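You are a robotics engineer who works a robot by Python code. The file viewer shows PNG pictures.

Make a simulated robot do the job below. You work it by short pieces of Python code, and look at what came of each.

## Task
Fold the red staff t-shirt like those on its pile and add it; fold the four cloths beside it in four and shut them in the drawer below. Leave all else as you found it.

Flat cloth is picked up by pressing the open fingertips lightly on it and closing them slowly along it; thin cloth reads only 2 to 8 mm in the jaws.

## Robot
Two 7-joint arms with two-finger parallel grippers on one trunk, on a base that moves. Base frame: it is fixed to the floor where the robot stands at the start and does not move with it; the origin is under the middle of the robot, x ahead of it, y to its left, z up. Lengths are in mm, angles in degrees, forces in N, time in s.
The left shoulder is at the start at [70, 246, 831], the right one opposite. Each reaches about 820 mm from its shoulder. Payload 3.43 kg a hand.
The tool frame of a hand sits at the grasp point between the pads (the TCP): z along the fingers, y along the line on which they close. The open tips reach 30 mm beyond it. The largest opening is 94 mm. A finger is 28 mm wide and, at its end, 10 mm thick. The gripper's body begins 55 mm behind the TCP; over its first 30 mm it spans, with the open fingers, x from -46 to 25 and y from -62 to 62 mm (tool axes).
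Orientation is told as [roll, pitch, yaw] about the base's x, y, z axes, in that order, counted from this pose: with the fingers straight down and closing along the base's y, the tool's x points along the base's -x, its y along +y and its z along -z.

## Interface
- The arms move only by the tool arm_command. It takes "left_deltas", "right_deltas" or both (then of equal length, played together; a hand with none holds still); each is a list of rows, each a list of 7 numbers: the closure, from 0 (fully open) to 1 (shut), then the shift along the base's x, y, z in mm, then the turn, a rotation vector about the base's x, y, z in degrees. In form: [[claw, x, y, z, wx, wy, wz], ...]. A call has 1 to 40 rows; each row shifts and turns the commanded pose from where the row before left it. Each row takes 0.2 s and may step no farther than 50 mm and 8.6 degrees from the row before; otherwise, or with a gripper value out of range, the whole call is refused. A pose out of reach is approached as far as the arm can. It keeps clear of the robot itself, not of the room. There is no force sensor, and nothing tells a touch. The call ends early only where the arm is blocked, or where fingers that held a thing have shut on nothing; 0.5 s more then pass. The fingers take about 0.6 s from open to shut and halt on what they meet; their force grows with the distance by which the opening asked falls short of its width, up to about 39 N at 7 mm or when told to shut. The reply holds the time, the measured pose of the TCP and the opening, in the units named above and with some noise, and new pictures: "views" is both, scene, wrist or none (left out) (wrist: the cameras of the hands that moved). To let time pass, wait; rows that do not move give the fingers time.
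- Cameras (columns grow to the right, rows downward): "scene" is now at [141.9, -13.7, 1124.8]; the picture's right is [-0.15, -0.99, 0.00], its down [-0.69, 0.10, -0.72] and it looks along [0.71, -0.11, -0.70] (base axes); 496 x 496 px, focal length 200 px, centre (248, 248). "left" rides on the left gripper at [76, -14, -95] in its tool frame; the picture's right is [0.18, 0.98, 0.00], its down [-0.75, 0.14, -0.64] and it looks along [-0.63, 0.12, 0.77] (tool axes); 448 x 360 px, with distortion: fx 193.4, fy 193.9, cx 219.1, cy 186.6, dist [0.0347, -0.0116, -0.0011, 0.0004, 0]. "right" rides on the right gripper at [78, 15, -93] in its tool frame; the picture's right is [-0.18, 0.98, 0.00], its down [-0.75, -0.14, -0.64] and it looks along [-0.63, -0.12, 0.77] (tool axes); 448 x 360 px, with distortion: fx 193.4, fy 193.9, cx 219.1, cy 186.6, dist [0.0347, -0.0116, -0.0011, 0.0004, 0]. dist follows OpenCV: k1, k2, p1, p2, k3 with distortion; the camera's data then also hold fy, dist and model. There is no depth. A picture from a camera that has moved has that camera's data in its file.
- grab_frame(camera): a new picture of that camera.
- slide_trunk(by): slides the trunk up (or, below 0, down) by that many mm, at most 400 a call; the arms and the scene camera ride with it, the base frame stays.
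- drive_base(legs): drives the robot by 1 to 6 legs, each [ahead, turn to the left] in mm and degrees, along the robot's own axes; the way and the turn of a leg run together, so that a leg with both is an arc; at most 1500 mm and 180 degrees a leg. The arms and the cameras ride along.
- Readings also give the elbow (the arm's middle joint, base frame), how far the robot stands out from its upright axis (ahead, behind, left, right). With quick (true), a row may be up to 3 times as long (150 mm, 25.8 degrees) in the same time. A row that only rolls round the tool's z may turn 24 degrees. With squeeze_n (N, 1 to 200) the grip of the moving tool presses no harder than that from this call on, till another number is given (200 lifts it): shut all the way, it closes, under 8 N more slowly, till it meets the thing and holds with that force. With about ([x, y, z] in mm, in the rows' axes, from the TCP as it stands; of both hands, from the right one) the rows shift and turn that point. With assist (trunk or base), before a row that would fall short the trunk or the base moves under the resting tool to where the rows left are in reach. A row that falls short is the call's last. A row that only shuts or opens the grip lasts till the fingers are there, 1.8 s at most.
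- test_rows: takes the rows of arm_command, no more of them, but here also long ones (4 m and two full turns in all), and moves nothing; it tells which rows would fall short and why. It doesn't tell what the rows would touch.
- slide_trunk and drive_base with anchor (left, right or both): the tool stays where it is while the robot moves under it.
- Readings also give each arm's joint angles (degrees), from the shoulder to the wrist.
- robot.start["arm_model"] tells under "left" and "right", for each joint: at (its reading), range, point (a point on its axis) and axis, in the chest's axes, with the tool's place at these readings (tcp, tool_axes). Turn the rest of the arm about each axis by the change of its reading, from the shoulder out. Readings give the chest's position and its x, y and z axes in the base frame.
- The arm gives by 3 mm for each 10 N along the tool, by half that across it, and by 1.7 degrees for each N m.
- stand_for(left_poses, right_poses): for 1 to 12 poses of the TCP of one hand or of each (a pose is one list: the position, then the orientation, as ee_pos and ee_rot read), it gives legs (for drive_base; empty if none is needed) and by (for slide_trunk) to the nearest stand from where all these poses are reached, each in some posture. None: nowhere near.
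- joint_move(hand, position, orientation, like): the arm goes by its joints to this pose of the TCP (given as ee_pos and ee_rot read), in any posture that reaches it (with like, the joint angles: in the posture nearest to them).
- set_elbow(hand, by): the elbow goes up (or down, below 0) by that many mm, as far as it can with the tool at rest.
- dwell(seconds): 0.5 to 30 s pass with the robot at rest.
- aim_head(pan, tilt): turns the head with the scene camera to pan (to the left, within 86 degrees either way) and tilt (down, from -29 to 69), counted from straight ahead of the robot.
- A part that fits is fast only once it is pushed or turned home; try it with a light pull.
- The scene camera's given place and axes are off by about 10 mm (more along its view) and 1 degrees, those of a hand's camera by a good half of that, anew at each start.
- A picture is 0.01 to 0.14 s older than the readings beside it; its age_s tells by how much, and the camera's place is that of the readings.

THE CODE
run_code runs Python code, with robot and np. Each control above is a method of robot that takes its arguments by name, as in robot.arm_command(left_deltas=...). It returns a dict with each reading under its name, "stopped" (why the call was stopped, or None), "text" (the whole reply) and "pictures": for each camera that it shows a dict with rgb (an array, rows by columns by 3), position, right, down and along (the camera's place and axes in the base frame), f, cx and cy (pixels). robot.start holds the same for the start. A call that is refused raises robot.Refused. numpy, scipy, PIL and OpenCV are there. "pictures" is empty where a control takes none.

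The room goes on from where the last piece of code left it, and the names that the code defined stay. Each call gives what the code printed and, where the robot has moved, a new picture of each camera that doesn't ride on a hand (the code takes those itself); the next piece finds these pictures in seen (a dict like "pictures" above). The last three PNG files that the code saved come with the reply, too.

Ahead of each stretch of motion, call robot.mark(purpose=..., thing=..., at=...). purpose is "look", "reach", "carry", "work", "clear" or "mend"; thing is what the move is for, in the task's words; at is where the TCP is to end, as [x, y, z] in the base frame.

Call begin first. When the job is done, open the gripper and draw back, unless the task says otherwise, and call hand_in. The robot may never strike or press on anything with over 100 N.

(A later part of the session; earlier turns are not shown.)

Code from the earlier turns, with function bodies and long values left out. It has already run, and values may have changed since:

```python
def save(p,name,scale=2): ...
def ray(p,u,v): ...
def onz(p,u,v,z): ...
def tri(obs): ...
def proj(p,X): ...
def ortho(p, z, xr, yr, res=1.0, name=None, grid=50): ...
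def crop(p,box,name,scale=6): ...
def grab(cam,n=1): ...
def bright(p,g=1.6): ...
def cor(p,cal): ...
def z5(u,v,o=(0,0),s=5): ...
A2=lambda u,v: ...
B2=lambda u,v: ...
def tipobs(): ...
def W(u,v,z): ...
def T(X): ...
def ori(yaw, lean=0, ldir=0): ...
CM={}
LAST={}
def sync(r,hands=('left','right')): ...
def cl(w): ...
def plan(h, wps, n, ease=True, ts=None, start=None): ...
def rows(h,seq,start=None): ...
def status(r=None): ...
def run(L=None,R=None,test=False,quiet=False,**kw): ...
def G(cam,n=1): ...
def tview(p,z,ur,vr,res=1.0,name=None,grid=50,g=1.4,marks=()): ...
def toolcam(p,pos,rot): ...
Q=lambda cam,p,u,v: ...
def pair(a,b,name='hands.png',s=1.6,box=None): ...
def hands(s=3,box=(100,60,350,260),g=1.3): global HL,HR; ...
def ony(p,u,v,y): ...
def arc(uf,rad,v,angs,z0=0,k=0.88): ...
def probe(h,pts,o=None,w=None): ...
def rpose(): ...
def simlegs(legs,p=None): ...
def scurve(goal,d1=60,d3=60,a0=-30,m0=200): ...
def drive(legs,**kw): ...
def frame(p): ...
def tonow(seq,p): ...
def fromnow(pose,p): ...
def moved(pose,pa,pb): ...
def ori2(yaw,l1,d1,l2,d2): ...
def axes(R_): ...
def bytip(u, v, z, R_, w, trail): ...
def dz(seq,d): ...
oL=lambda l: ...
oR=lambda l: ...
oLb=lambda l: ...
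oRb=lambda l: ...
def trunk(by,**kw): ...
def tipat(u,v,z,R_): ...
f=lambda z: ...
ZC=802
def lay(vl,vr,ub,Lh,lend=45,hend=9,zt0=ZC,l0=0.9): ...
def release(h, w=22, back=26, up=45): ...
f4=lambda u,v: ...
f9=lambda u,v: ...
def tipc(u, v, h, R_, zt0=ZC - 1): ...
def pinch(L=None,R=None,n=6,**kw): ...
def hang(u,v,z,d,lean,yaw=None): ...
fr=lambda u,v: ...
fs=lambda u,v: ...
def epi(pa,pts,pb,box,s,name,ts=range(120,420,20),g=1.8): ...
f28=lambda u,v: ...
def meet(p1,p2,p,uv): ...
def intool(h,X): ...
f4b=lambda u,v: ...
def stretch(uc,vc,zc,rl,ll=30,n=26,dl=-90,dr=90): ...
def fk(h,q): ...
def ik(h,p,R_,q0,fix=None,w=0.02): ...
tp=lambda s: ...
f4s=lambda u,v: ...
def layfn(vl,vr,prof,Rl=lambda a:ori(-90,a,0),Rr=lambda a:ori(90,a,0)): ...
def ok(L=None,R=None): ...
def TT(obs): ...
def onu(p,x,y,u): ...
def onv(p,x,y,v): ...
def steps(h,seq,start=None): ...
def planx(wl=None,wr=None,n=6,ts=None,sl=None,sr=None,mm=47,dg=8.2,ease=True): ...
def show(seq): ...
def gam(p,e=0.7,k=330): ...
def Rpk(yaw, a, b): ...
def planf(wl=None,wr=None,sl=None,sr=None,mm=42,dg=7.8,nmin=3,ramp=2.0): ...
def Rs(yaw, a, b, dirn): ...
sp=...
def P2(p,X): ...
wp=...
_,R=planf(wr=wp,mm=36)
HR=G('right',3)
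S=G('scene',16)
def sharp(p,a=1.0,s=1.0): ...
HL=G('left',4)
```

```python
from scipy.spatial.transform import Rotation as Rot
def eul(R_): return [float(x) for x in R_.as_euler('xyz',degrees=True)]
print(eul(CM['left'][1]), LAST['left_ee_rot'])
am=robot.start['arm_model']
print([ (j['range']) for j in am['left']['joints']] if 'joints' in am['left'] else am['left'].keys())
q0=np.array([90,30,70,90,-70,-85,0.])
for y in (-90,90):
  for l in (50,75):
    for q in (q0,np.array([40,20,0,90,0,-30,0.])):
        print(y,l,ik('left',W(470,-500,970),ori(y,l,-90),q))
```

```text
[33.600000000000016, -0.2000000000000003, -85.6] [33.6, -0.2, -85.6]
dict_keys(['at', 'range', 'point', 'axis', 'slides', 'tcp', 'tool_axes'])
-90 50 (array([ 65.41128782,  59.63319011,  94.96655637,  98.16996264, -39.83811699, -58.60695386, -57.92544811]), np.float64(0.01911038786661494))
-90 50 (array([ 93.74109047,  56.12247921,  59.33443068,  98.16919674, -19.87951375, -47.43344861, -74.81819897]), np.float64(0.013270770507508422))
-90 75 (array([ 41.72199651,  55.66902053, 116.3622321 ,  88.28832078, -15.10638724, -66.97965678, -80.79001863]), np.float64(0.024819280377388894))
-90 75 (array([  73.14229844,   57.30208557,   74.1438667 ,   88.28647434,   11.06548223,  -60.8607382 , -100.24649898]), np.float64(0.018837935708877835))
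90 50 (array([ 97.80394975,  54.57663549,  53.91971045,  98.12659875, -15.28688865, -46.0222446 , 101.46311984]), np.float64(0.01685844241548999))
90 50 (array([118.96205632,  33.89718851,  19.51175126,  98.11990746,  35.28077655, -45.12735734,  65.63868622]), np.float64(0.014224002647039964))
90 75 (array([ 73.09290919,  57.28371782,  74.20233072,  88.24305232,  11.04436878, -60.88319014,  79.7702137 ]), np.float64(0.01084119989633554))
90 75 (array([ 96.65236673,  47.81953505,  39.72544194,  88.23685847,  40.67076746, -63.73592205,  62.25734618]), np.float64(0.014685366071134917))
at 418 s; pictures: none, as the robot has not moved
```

```python
wp=[(W(600,-770,960),ori(50,12,10),1.0),(W(540,-790,1110),ori(72,10,0),1.0),(W(500,-790,1215),ori(90,10,0),1.0)]
_,R=planf(wr=wp,mm=40); print(len(R))
assert ok(R=R)
r=run(R=R)
RL=ori(-90,70,-90); pL=W(490,-540,1000)
robot.mark(purpose='mend',thing='teal cloth',at=[float(x) for x in pL])
r=robot.joint_move(hand='left',position=[float(x) for x in pL],orientation=eul(RL),like=[60,57,90,88,-10,-62,-85])
print(r['stopped']); sync(r,('left',)); LAST=r; status()
HL=G('left',3); crop(gam(HL,0.7,330),(0,0,448,360),'c2.png',3)
S=G('scene',4); crop(gam(S,0.6,380),(190,220,330,330),'c1.png',8)
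HR=G('right',3); crop(gam(HR,0.6,340),(170,20,320,200),'c3.png',6)
```

```text
12
every row is in reach
left T [ 263.5 -182.   888. ] err [ 0.5 -0.4  0. ] rot [33.6, -0.2, -85.6] w 19.8 q [151, 52, -50, 130, -64, 40, -115]
right T [ 500.8 -791.3 1214. ] err [ 0.8 -1.3 -1. ] rot [-9.9, 0.1, 94.4] w 2.6 q [117, 38, 81, 96, -41, -110, 1]
None
left T [ 490.1 -539.3 1000.1] err [0. 0. 0.] rot [-0.5, -70.1, -85.0] w 19.8 q [67, 54, 90, 90, -10, -56, -82]
right T [ 500.7 -791.  1214. ] err [ 0.7 -1.  -1. ] rot [-9.9, 0.1, 94.4] w 2.6 q [117, 38, 81, 96, -41, -110, 1]
at 426 s; pictures: scene, c2.png, c1.png, c3.png
```

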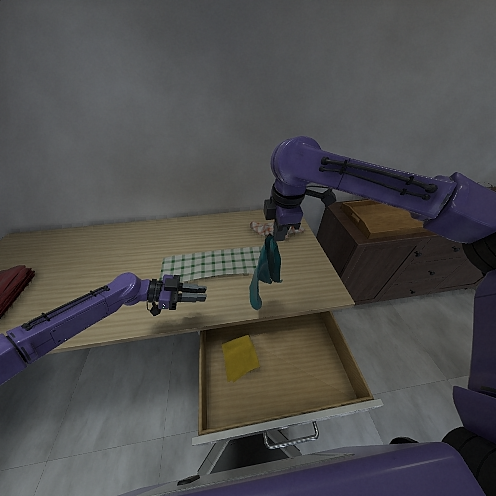

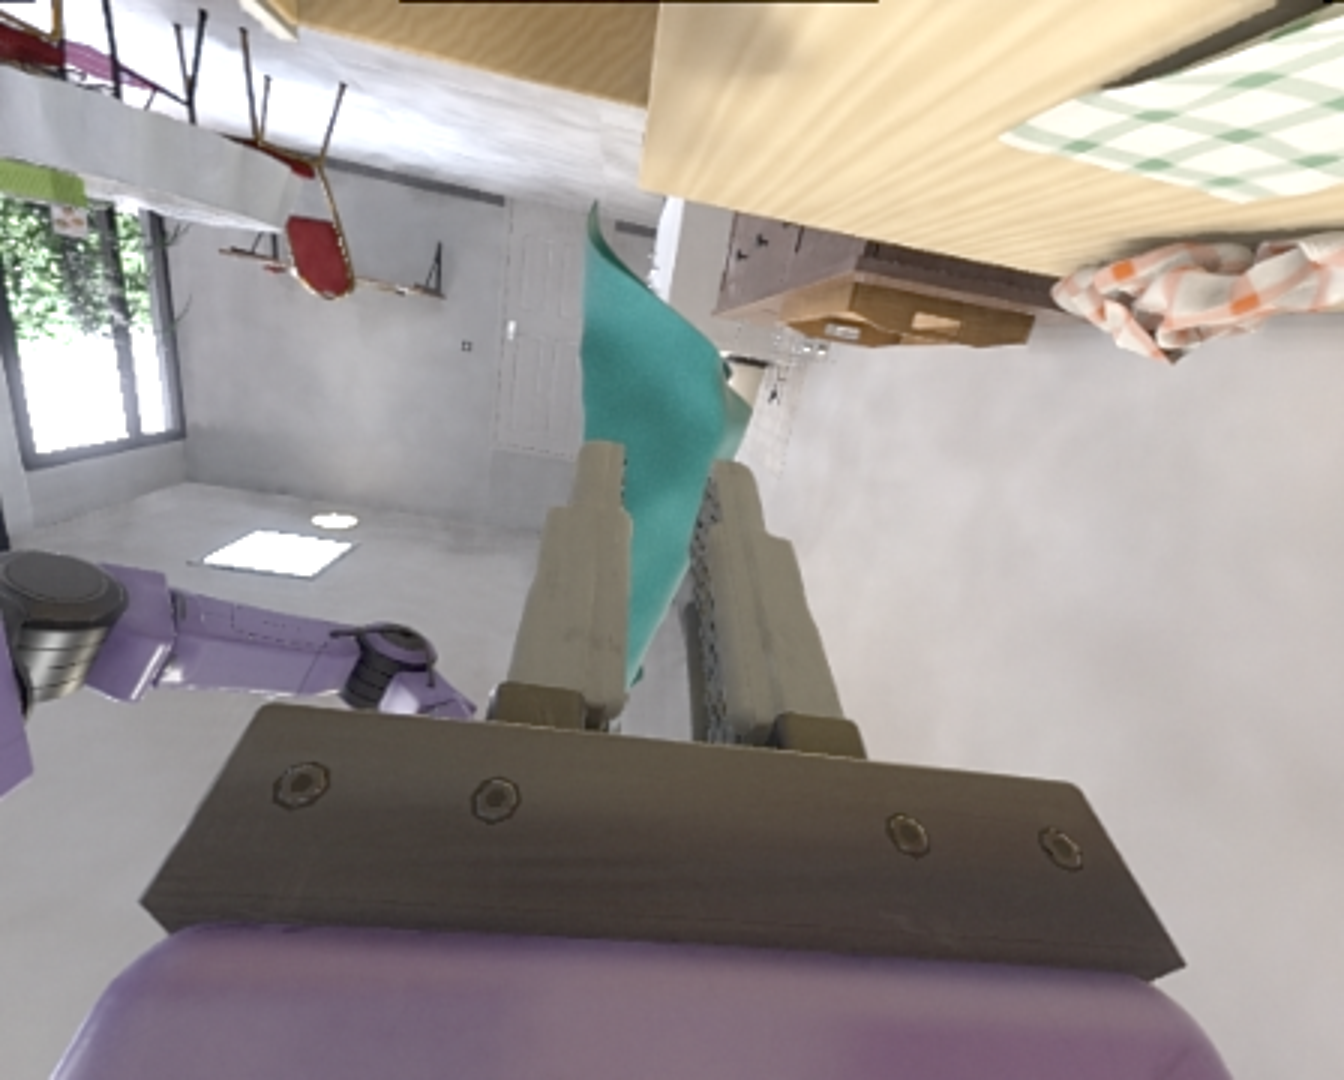

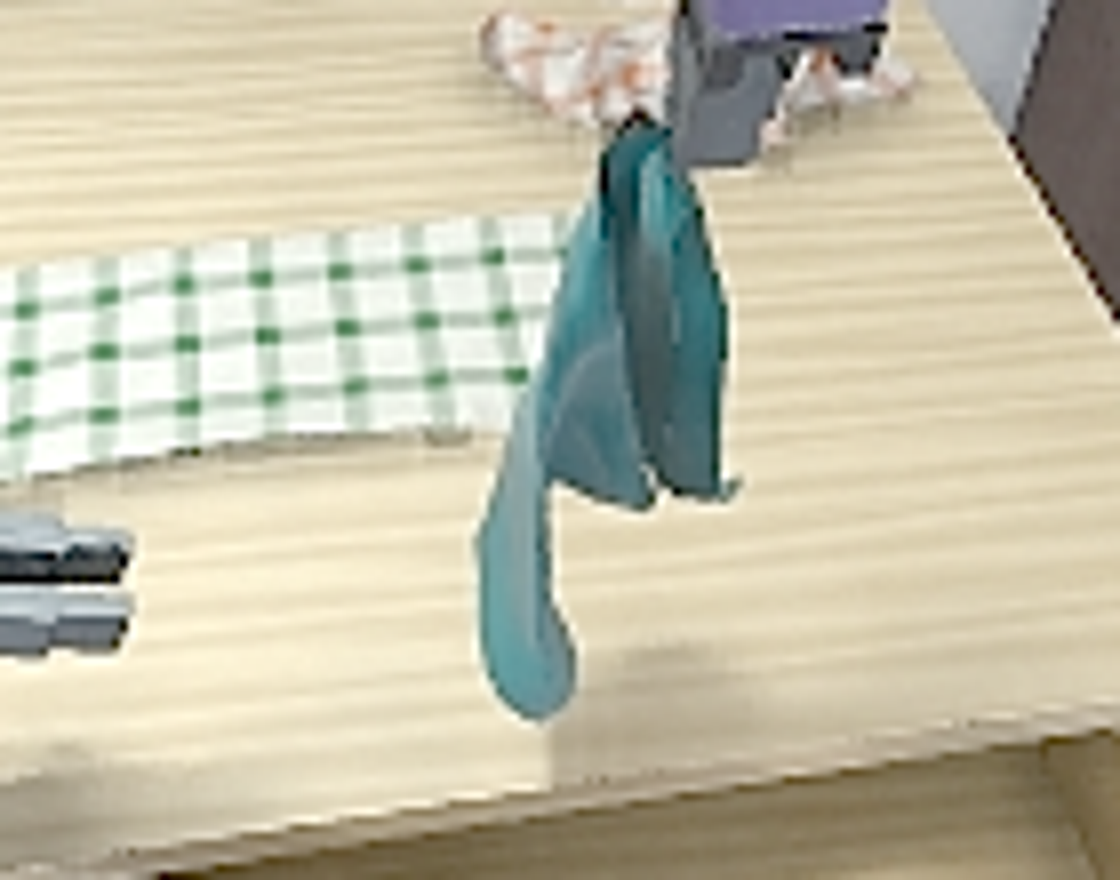

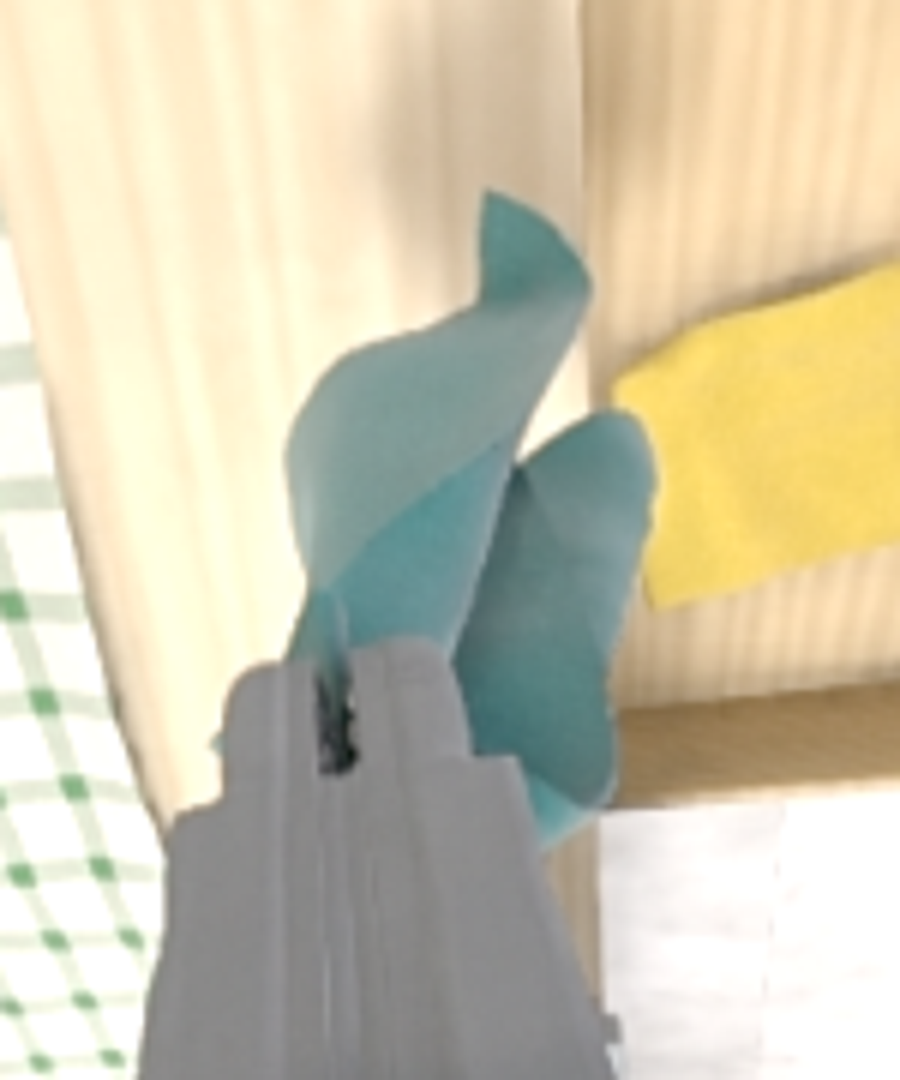

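```python
lp={'l1':(595/3,200/3),'l2':(753/3,408/3),'l3':(722/3,352/3),'l4':(588/3,240/3)}
hp={'h1':(170+486/6,20+190/6),'h2':(170+595/6,20+285/6),'h3':(170+620/6,20+408/6),'h4':(170+610/6,20+795/6),'h5':(170+290/6,20+440/6),'h6':(170+520/6,20+462/6)}
sp={'s1':(190+740/8,220+485/8),'s2':(190+650/8,220+510/8),'s3':(190+540/8,220+720/8),'s4':(190+478/8,220+545/8),'s5':(190+730/8,220+330/8),'s6':(190+575/8,220+670/8)}
gp=np.array([506,-791,1185])
for n1,A_,c1 in (('L',lp,HL),('R',hp,HR)):
  for n2,B_,c2 in (('R',hp,HR),('S',sp,S)):
    if n1==n2: continue
    for a,x in A_.items():
        for b,y in B_.items():
            X,e=TT([(c1,)+x,(c2,)+y])
            if max(e[0])<5 and np.linalg.norm(X-gp)<420: print(a,b,X,e[0], round(np.linalg.norm(X-gp)))
```

```text
l1 h3 [ 460.4 -742.8  894.9] [4.9, 4.9] 298
l1 h4 [ 466.5 -617.1  918.9] [3.8, 3.8] 320
l2 h5 [ 556.1 -770.1  975.9] [2.5, 2.5] 216
l4 h4 [ 466.  -622.9  928.3] [4.5, 4.5] 309
l1 s3 [ 456.3 -732.4  897.2] [0.2, 0.2] 298
l3 s4 [ 521.  -714.3  948.6] [3.9, 3.9] 249
l4 s3 [ 452.2 -731.1  912.1] [3.1, 3.1] 285
h1 s1 [ 495.6 -820.7  998.9] [1.4, 1.4] 189
h2 s1 [ 472.7 -808.1 1034.3] [3.5, 3.5] 155
h3 s2 [ 470.7 -777.4 1023. ] [1.9, 1.9] 166
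h3 s3 [ 465.8 -736.5  876.9] [1.9, 1.9] 315
h3 s5 [ 475.2 -802.3 1118.5] [4.1, 4.1] 74
h3 s6 [ 466.2 -749.4  918.1] [0.2, 0.2] 273
h5 s4 [ 588.4 -729.9  834.8] [4.4, 4.4] 365
h6 s5 [ 486.2 -800.3 1111.4] [2.3, 2.3] 77
at 426 s; pictures: none, as the robot has not moved
```

```python
_,R=planf(wr=[(W(510,-770,1215),ori(-32,8,0),1.0)],dg=8.0)
L=plan('left',[(W(475,-570,1010),ori(-90,70,-90),cl(60))],len(R))
print(len(R)); assert ok(L,R)
r=run(L,R)
r=robot.dwell(seconds=1.0)
HL=G('left',2); crop(gam(HL,0.7,330),(120,30,330,250),'c2.png',5)
S=G('scene',3); crop(gam(S,0.6,380),(200,210,320,320),'c1.png',9)
HR=G('right',2); crop(gam(HR,0.6,340),(150,0,320,200),'c3.png',6)
```

```text
17
every row is in reach
left T [ 475.  -570.2 1009.7] err [ 0.  -0.2 -0.3] rot [-0.2, -70.0, -85.3] w 58.9 q [69, 54, 88, 96, -13, -49, -81]
right T [ 510.1 -770.9 1214.2] err [ 0.1 -0.9 -0.8] rot [4.1, -6.9, -27.5] w 2.6 q [136, 26, 55, 90, -29, -91, 107]
at 432 s; pictures: scene, c2.png, c1.png, c3.png
```

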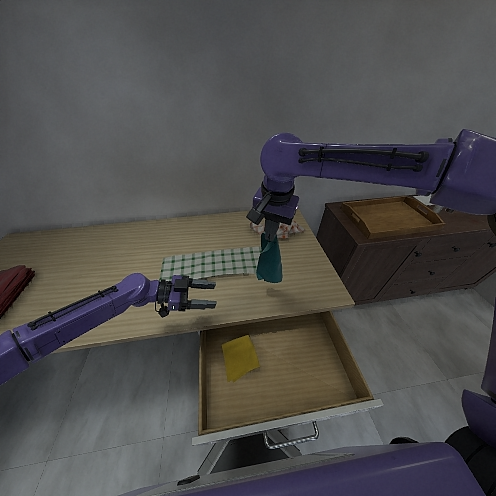

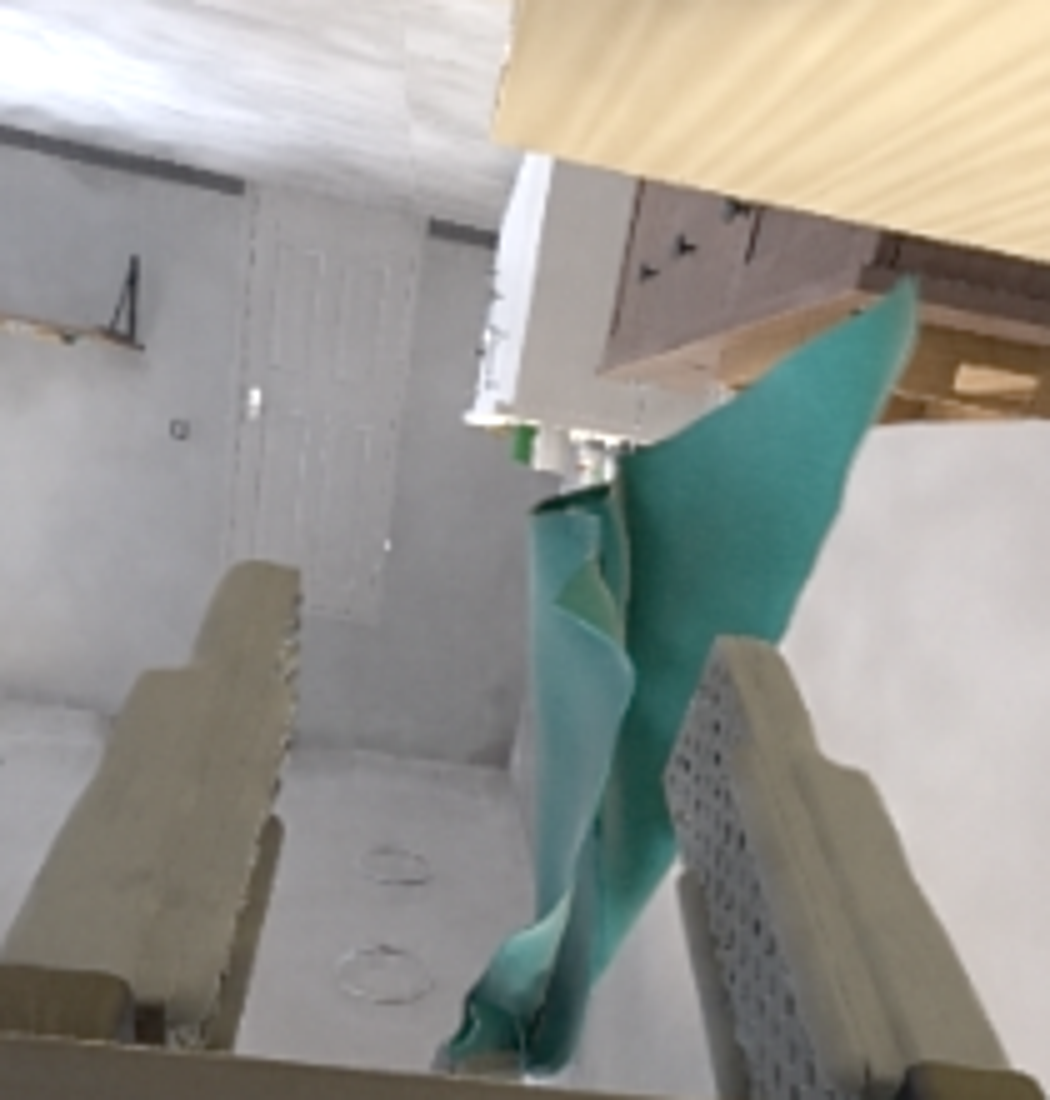

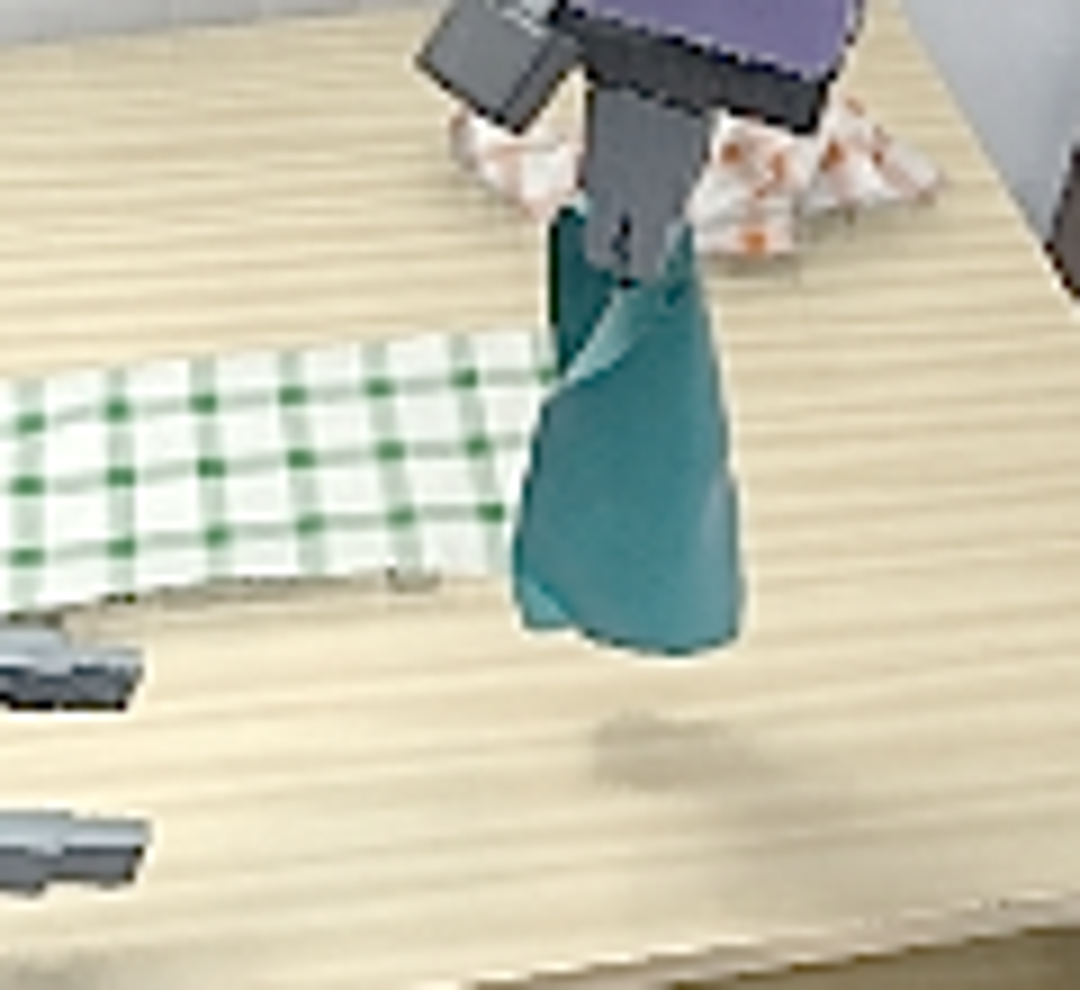

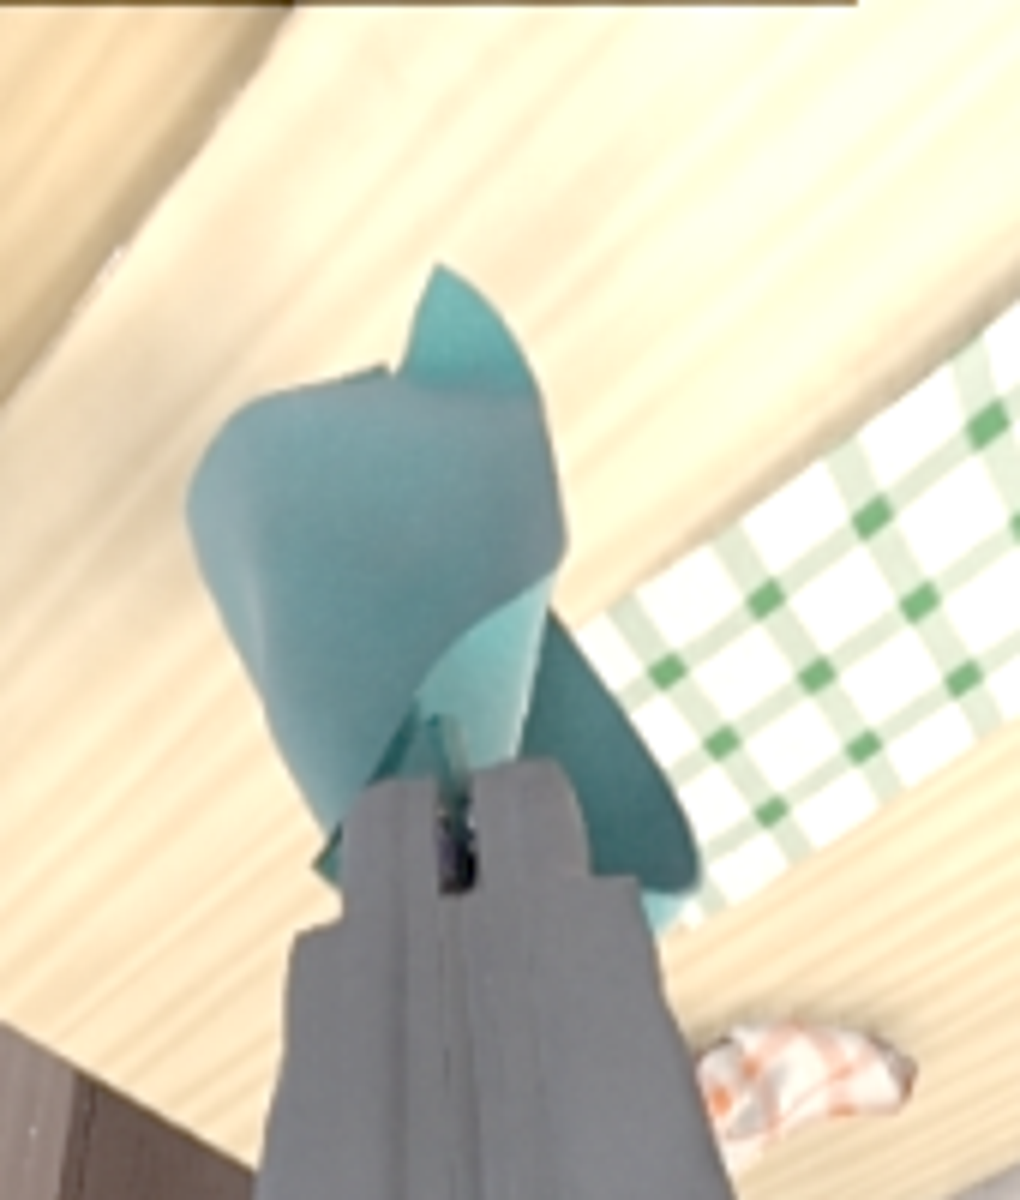

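```python
l=lambda x,y:(HL,120+x/5,30+y/5); h=lambda x,y:(HR,150+x/6,y/6); s=lambda x,y:(S,200+x/9,210+y/9)
print('tip',TT([l(555,602),h(440,263)]),TT([l(555,602),h(440,263),s(523,630)]))
print('bend',TT([l(633,680),h(535,385)]),TT([l(633,680),h(520,340)]),TT([l(633,680),h(567,545)]))
print('b2',TT([l(600,555),h(400,375)]),TT([l(600,555),s(575,625)]))
print('t3',TT([l(608,488),h(385,365)]),TT([l(535,510),h(385,365)]),TT([l(535,510),h(188,500)]),TT([l(535,510),s(680,655)]))
print('low',TT([l(912,278),s(560,210)]))
epi(HL,[l(633,680)[1:],l(600,555)[1:],l(608,488)[1:],l(535,510)[1:],l(570,905)[1:]],HR,(150,0,320,200),6,'c3.png',ts=range(200,380,20))
```

```text
tip (array([ 505. , -741.8, 1007.4]), ([0.7, 0.7],)) (array([ 504.8, -741.2, 1007.1]), ([0.7, 1.1, 0.7],))
bend (array([ 531.3, -739.5, 1026.2]), ([0.9, 0.9],)) (array([ 527. , -736.1, 1024.4]), ([4.3, 4.3],)) (array([ 546.2, -755.6, 1034.2]), ([10.3, 10.3],))
b2 (array([ 518.3, -762.2,  993.4]), ([0.5, 0.5],)) (array([ 516.8, -762.6,  992.3]), ([2.3, 2.3],))
t3 (array([ 518.2, -765.7,  973.6]), ([0.4, 0.4],)) (array([ 505.9, -765.4,  985.8]), ([9.7, 9.7],)) (array([ 502.8, -818.9,  986.7]), ([0.1, 0.1],)) (array([ 499.9, -800.3,  985.3]), ([0.6, 0.6],))
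low (array([ 675.4, -813. ,  949.7]), ([82.5, 82.5],))
Traceback (most recent call last):
  File "code159", line 7, in <module>
    epi(HL,[l(633,680)[1:],l(600,555)[1:],l(608,488)[1:],l(535,510)[1:],l(570,905)[1:]],HR,(150,0,320,200),6,'c3.png',ts=range(200,380,20))
    ~~~^^^^^^^^^^^^^^^^^^^^^^^^^^^^^^^^^^^^^^^^^^^^^^^^^^^^^^^^^^^^^^^^^^^^^^^^^^^^^^^^^^^^^^^^^^^^^^^^^^^^^^^^^^^^^^^^^^^^^^^^^^^^^^^^^^^^
  File "code74", line 4, in epi
    for (n,uv),colr in zip(pts.items(),[(0,0,255),(255,0,0),(0,255,255),(255,0,255),(0,255,0)]):
                           ^^^^^^^^^
AttributeError: 'list' object has no attribute 'items'
at 432 s; pictures: c3.png
```

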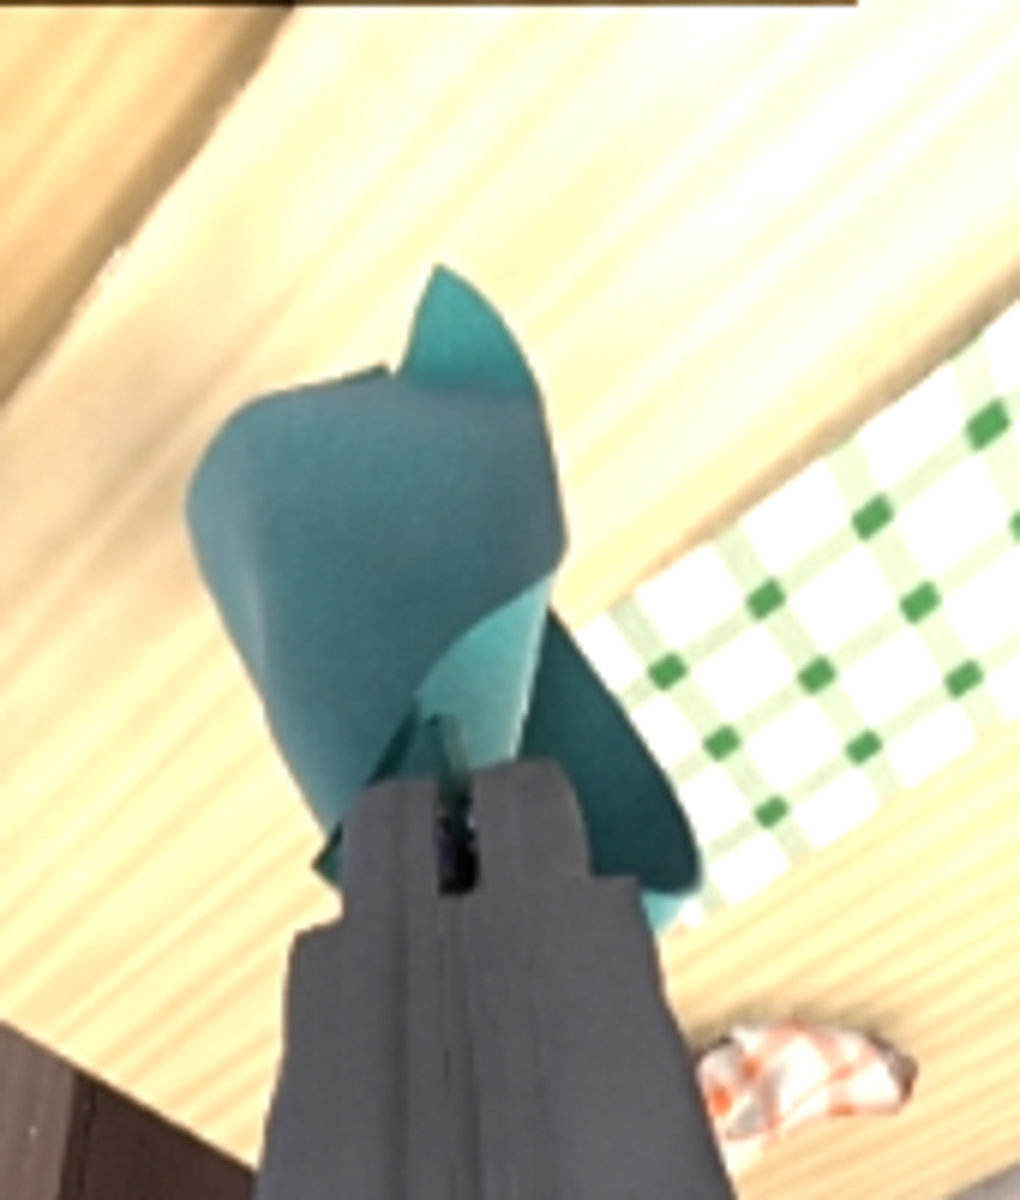

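```python
RL=ori(-90,88,-90)
L,_=planf(wl=[tipat(520,-690,1014,ori(-90,84,-90))+(cl(60),),tipat(520,-764,1014,RL)+(cl(60),)],mm=26); print(len(L))
assert ok(L=L)
robot.mark(purpose='mend',thing='teal cloth',at=[float(x) for x in L[-1][0]])
r=run(L=L)
HL=G('left',2); crop(gam(HL,0.7,330),(120,30,330,250),'c2.png',5)
S=G('scene',3); crop(gam(S,0.6,380),(200,210,320,320),'c1.png',9)
HR=G('right',2); crop(gam(HR,0.6,340),(150,0,320,200),'c3.png',6)
```

```text
9
every row is in reach
left T [ 519.5 -734.1 1015.4] err [-0.5 -0.1  0.4] rot [3.0, -87.6, -88.3] w 58.9 q [60, 23, 98, 71, -1, -48, -95]
right T [ 510.2 -770.8 1214. ] err [ 0.2 -0.8 -1. ] rot [4.4, -6.7, -27.7] w 2.6 q [136, 26, 55, 90, -29, -91, 107]
at 435 s; pictures: scene, c2.png, c1.png, c3.png
```

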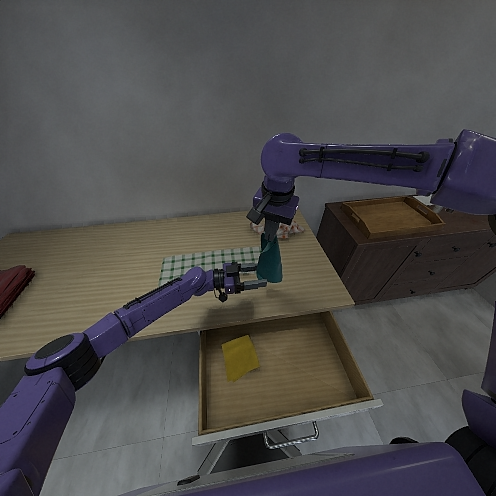

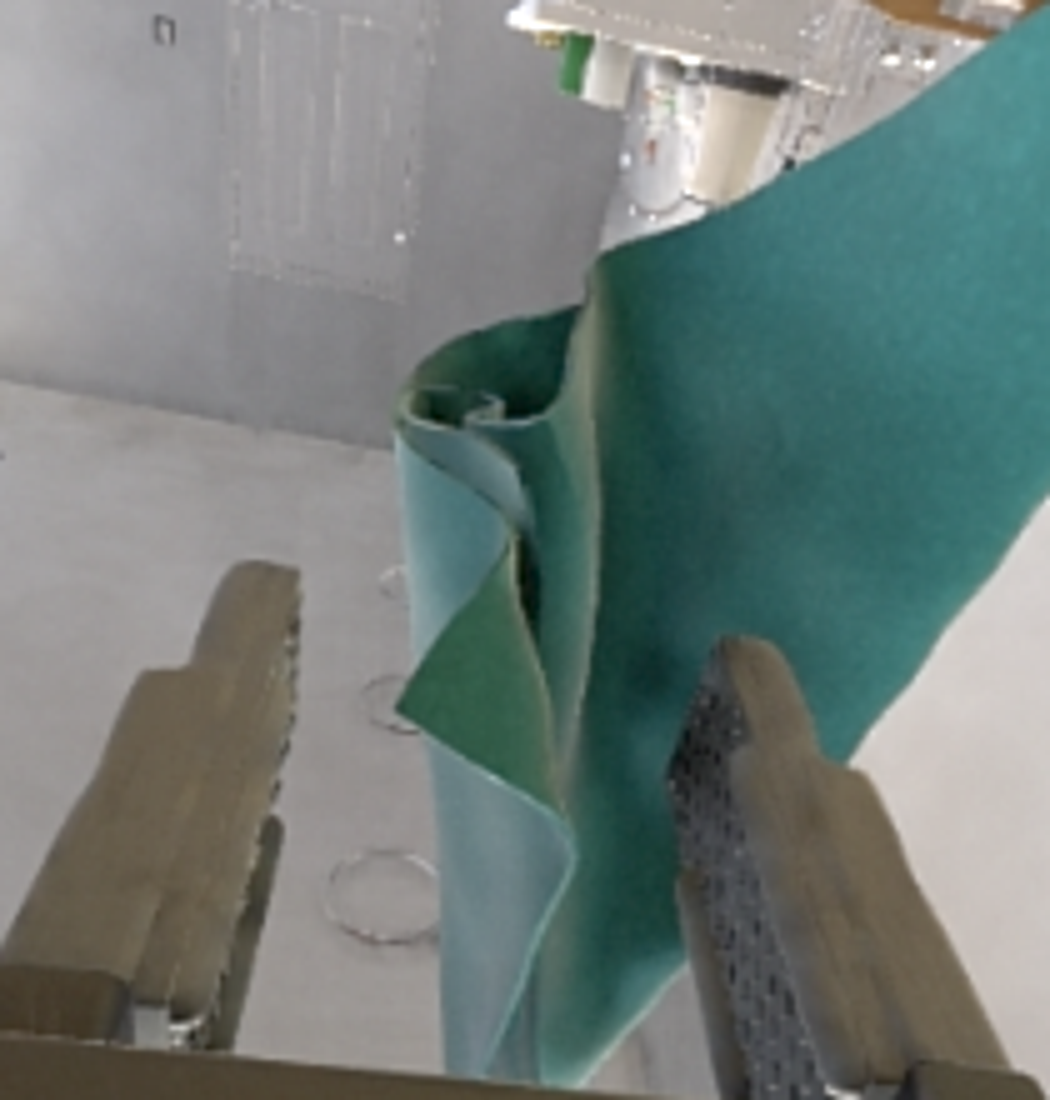

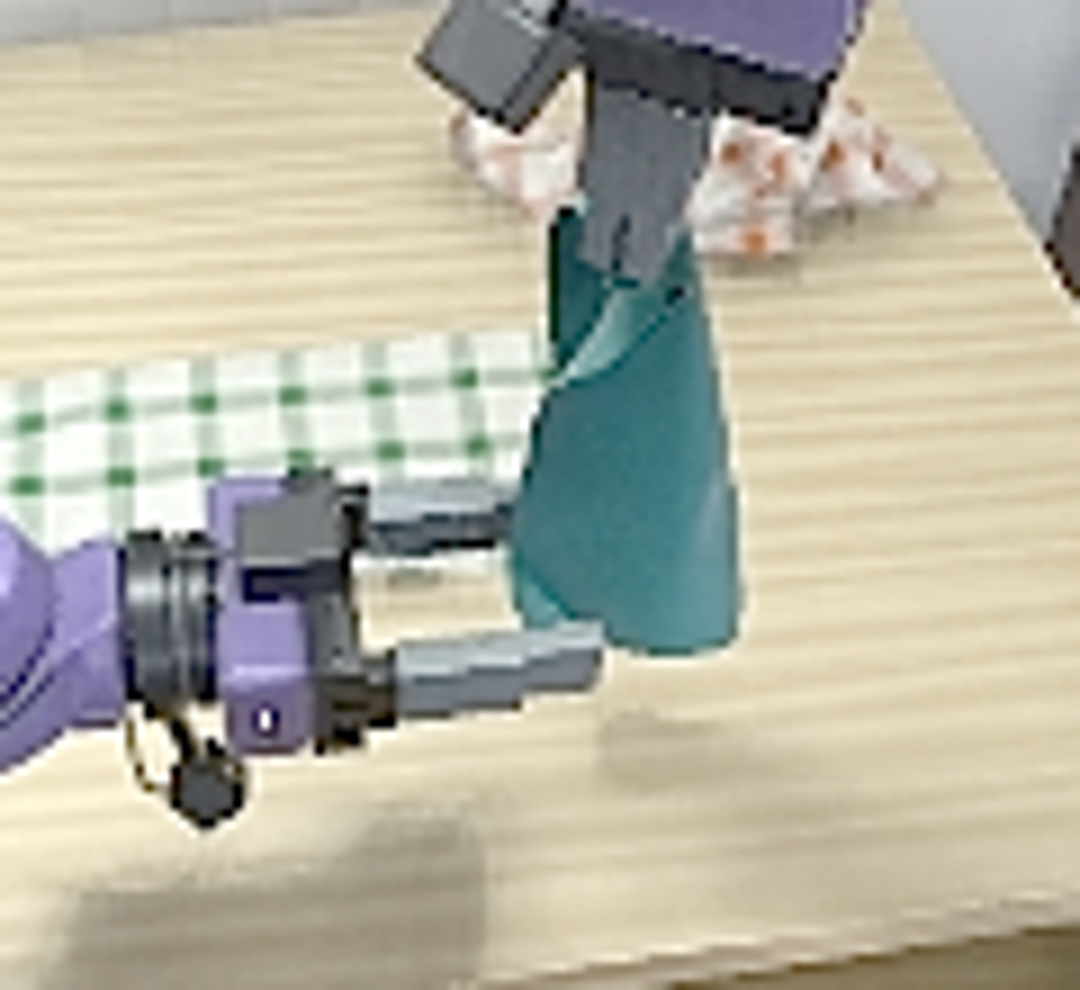

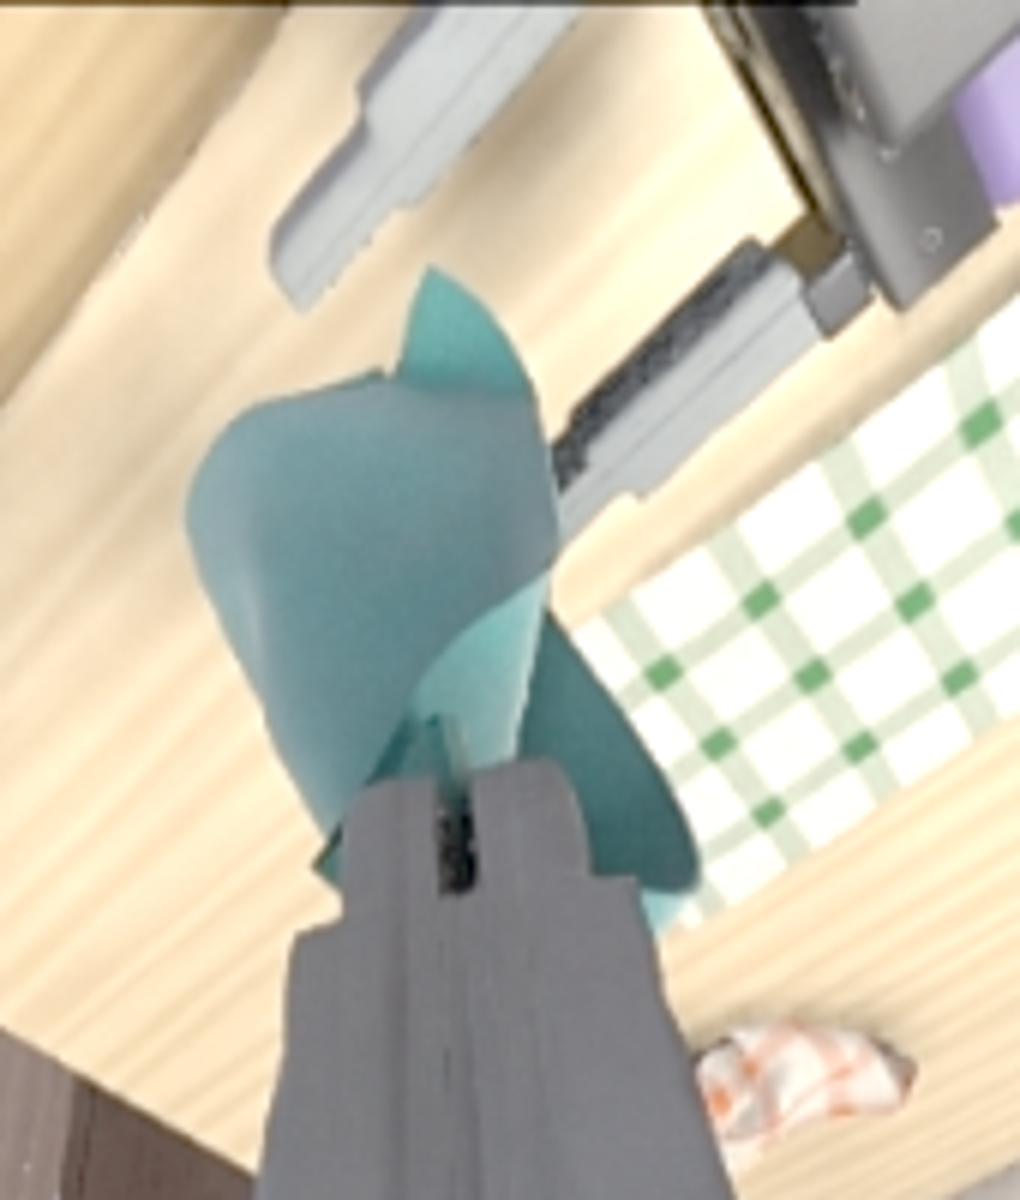

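```python
def repose(p,pa,ra,pb,rb):
    # picture taken at tool pose a -> camera data for tool pose b
    Ra=Rot.from_euler('xyz',ra,degrees=True); Rb_=Rot.from_euler('xyz',rb,degrees=True); D=Rb_*Ra.inv()
    q=dict(p); q['position']=np.array(pb)+D.apply(np.array(p['position'])-np.array(pa))
    for k in ('right','down','along'): q[k]=D.apply(np.array(p[k]))
    return q
H0=repose(HL,W(519.5,-734.1,1015.4),[3.0,-87.6,-88.3],W(475,-570.2,1009.7),[-0.2,-70.0,-85.3])
l0=lambda x,y:(H0,120+x/5,30+y/5); l=lambda x,y:(HL,120+x/5,30+y/5)
for n,a,b in (('tip',(555,602),(397,710)),('bend',(633,680),(575,850)),('b2',(600,555),(515,540)),('tanbottom',(622,457),(598,260)),('t3',(608,488),(583,303)),('2nd',(598,520),(518,468)),('roll',(535,512),(398,425))):
    print(n,TT([l0(*a),l(*b)]))
for y in (500,600,700): print([onu(HL,120+597/5,30+y/5,u) for u in (535,540,545)])
```

```text
tip (array([ 504.6, -741.1, 1007.5]), ([0.3, 0.3],))
bend (array([ 532.8, -740.8, 1027. ]), ([0.2, 0.2],))
b2 (array([ 519.5, -768.9,  994.2]), ([0.7, 0.7],))
tanbottom (array([ 528.9, -813. ,  963.7]), ([0.7, 0.7],))
t3 (array([ 531.8, -842.9,  975.5]), ([0.6, 0.6],))
2nd (array([ 517.4, -769.5,  983.9]), ([0.1, 0.1],))
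roll (array([ 499.4, -785.9,  985.9]), ([0.5, 0.5],))
[array([ 535. , -799.2,  997.1]), array([ 540. , -825. , 1006.4]), array([ 545. , -850.9, 1015.8])]
[array([ 535. , -778.5, 1005.8]), array([ 540. , -801. , 1016.5]), array([ 545. , -823.6, 1027.2])]
[array([ 535. , -760.3, 1013.4]), array([ 540. , -780. , 1025.3]), array([ 545. , -799.7, 1037.3])]
at 435 s; pictures: none, as the robot has not moved
```

```python
L=plan('left',[tipat(524,-760,1014,RL)+(1.0,)],3,ease=False)+[[tipat(524,-760,1014,RL)[0],RL,1.0]]
r=run(L=L)
HL=G('left',2); crop(gam(HL,0.7,330),(120,30,330,250),'c2.png',5)
HR=G('right',2); crop(gam(HR,0.6,340),(150,0,320,200),'c3.png',6)
```

```text
left T [ 524.  -730.4 1015.1] err [ 0.  -0.3  0.1] rot [1.4, -88.0, -86.7] w 2.2 q [59, 23, 98, 70, 0, -50, -95]
right T [ 510.3 -771.  1213.9] err [ 0.3 -1.  -1.1] rot [4.4, -6.7, -27.7] w 2.6 q [136, 26, 55, 90, -29, -91, 107]
at 437 s; pictures: scene, c2.png, c3.png
```

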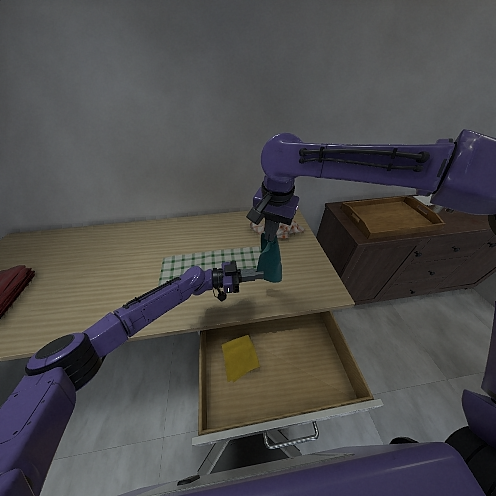

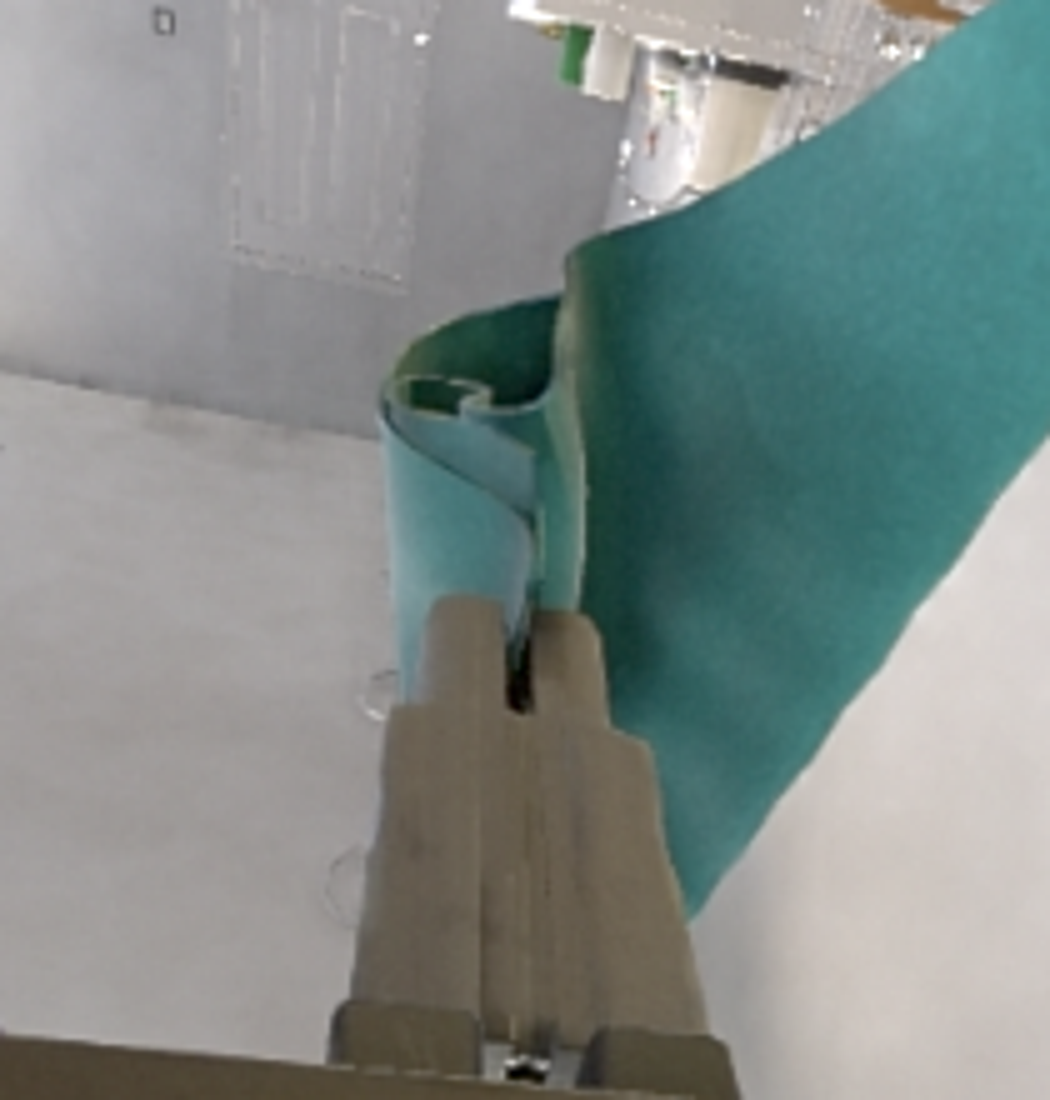

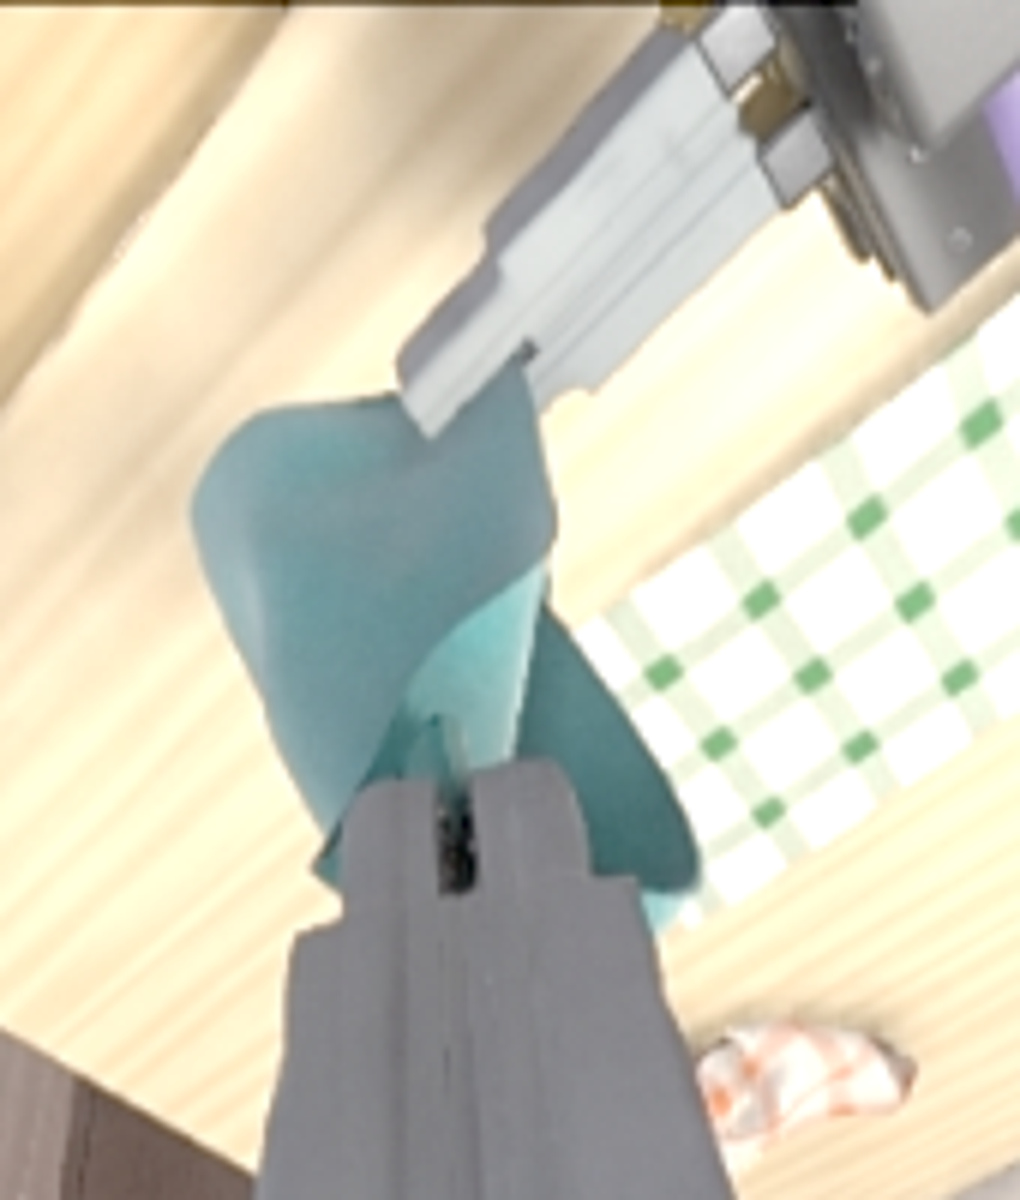

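```python
c=np.array([515,-740,1110.])
WL=[];WR=[]
for th,d,cz,cv,ll,yr,lr in ((30,172,1105,-745,64,-48,16),(60,174,1110,-722,40,-64,30),(90,176,1115,-700,16,-80,42)):
    t=np.radians(th); e=np.array([0,-np.sin(t),np.cos(t)])*d/2; c=np.array([510,cv,cz])
    WL.append(tipat(*(c-e),ori(-90,ll,-90))+(1.0,)); WR.append(tipat(*(c+e),ori2(yr,4,0,lr,90))+(1.0,))
L,R=planf(WL,WR,mm=30); print(len(L))
assert ok(L,R)
r=run(L,R)
hands(2,(0,0,448,360),1.5)
S=G('scene',3); crop(gam(S,0.6,380),(180,210,340,350),'c1.png',7)
```

```text
11
every row is in reach
left T [ 510.3 -605.4 1143.8] err [ 0.3 -1.7 -0. ] rot [0.0, -15.9, -85.5] w 2.2 q [127, 21, 52, 87, -21, -73, -25]
right T [ 508.1 -807.6 1136.2] err [-0.3  0.5 -1. ] rot [14.1, 40.9, -68.6] w 2.6 q [122, 52, 53, 96, -15, -63, 114]
at 441 s; pictures: scene, hands.png, c1.png
```

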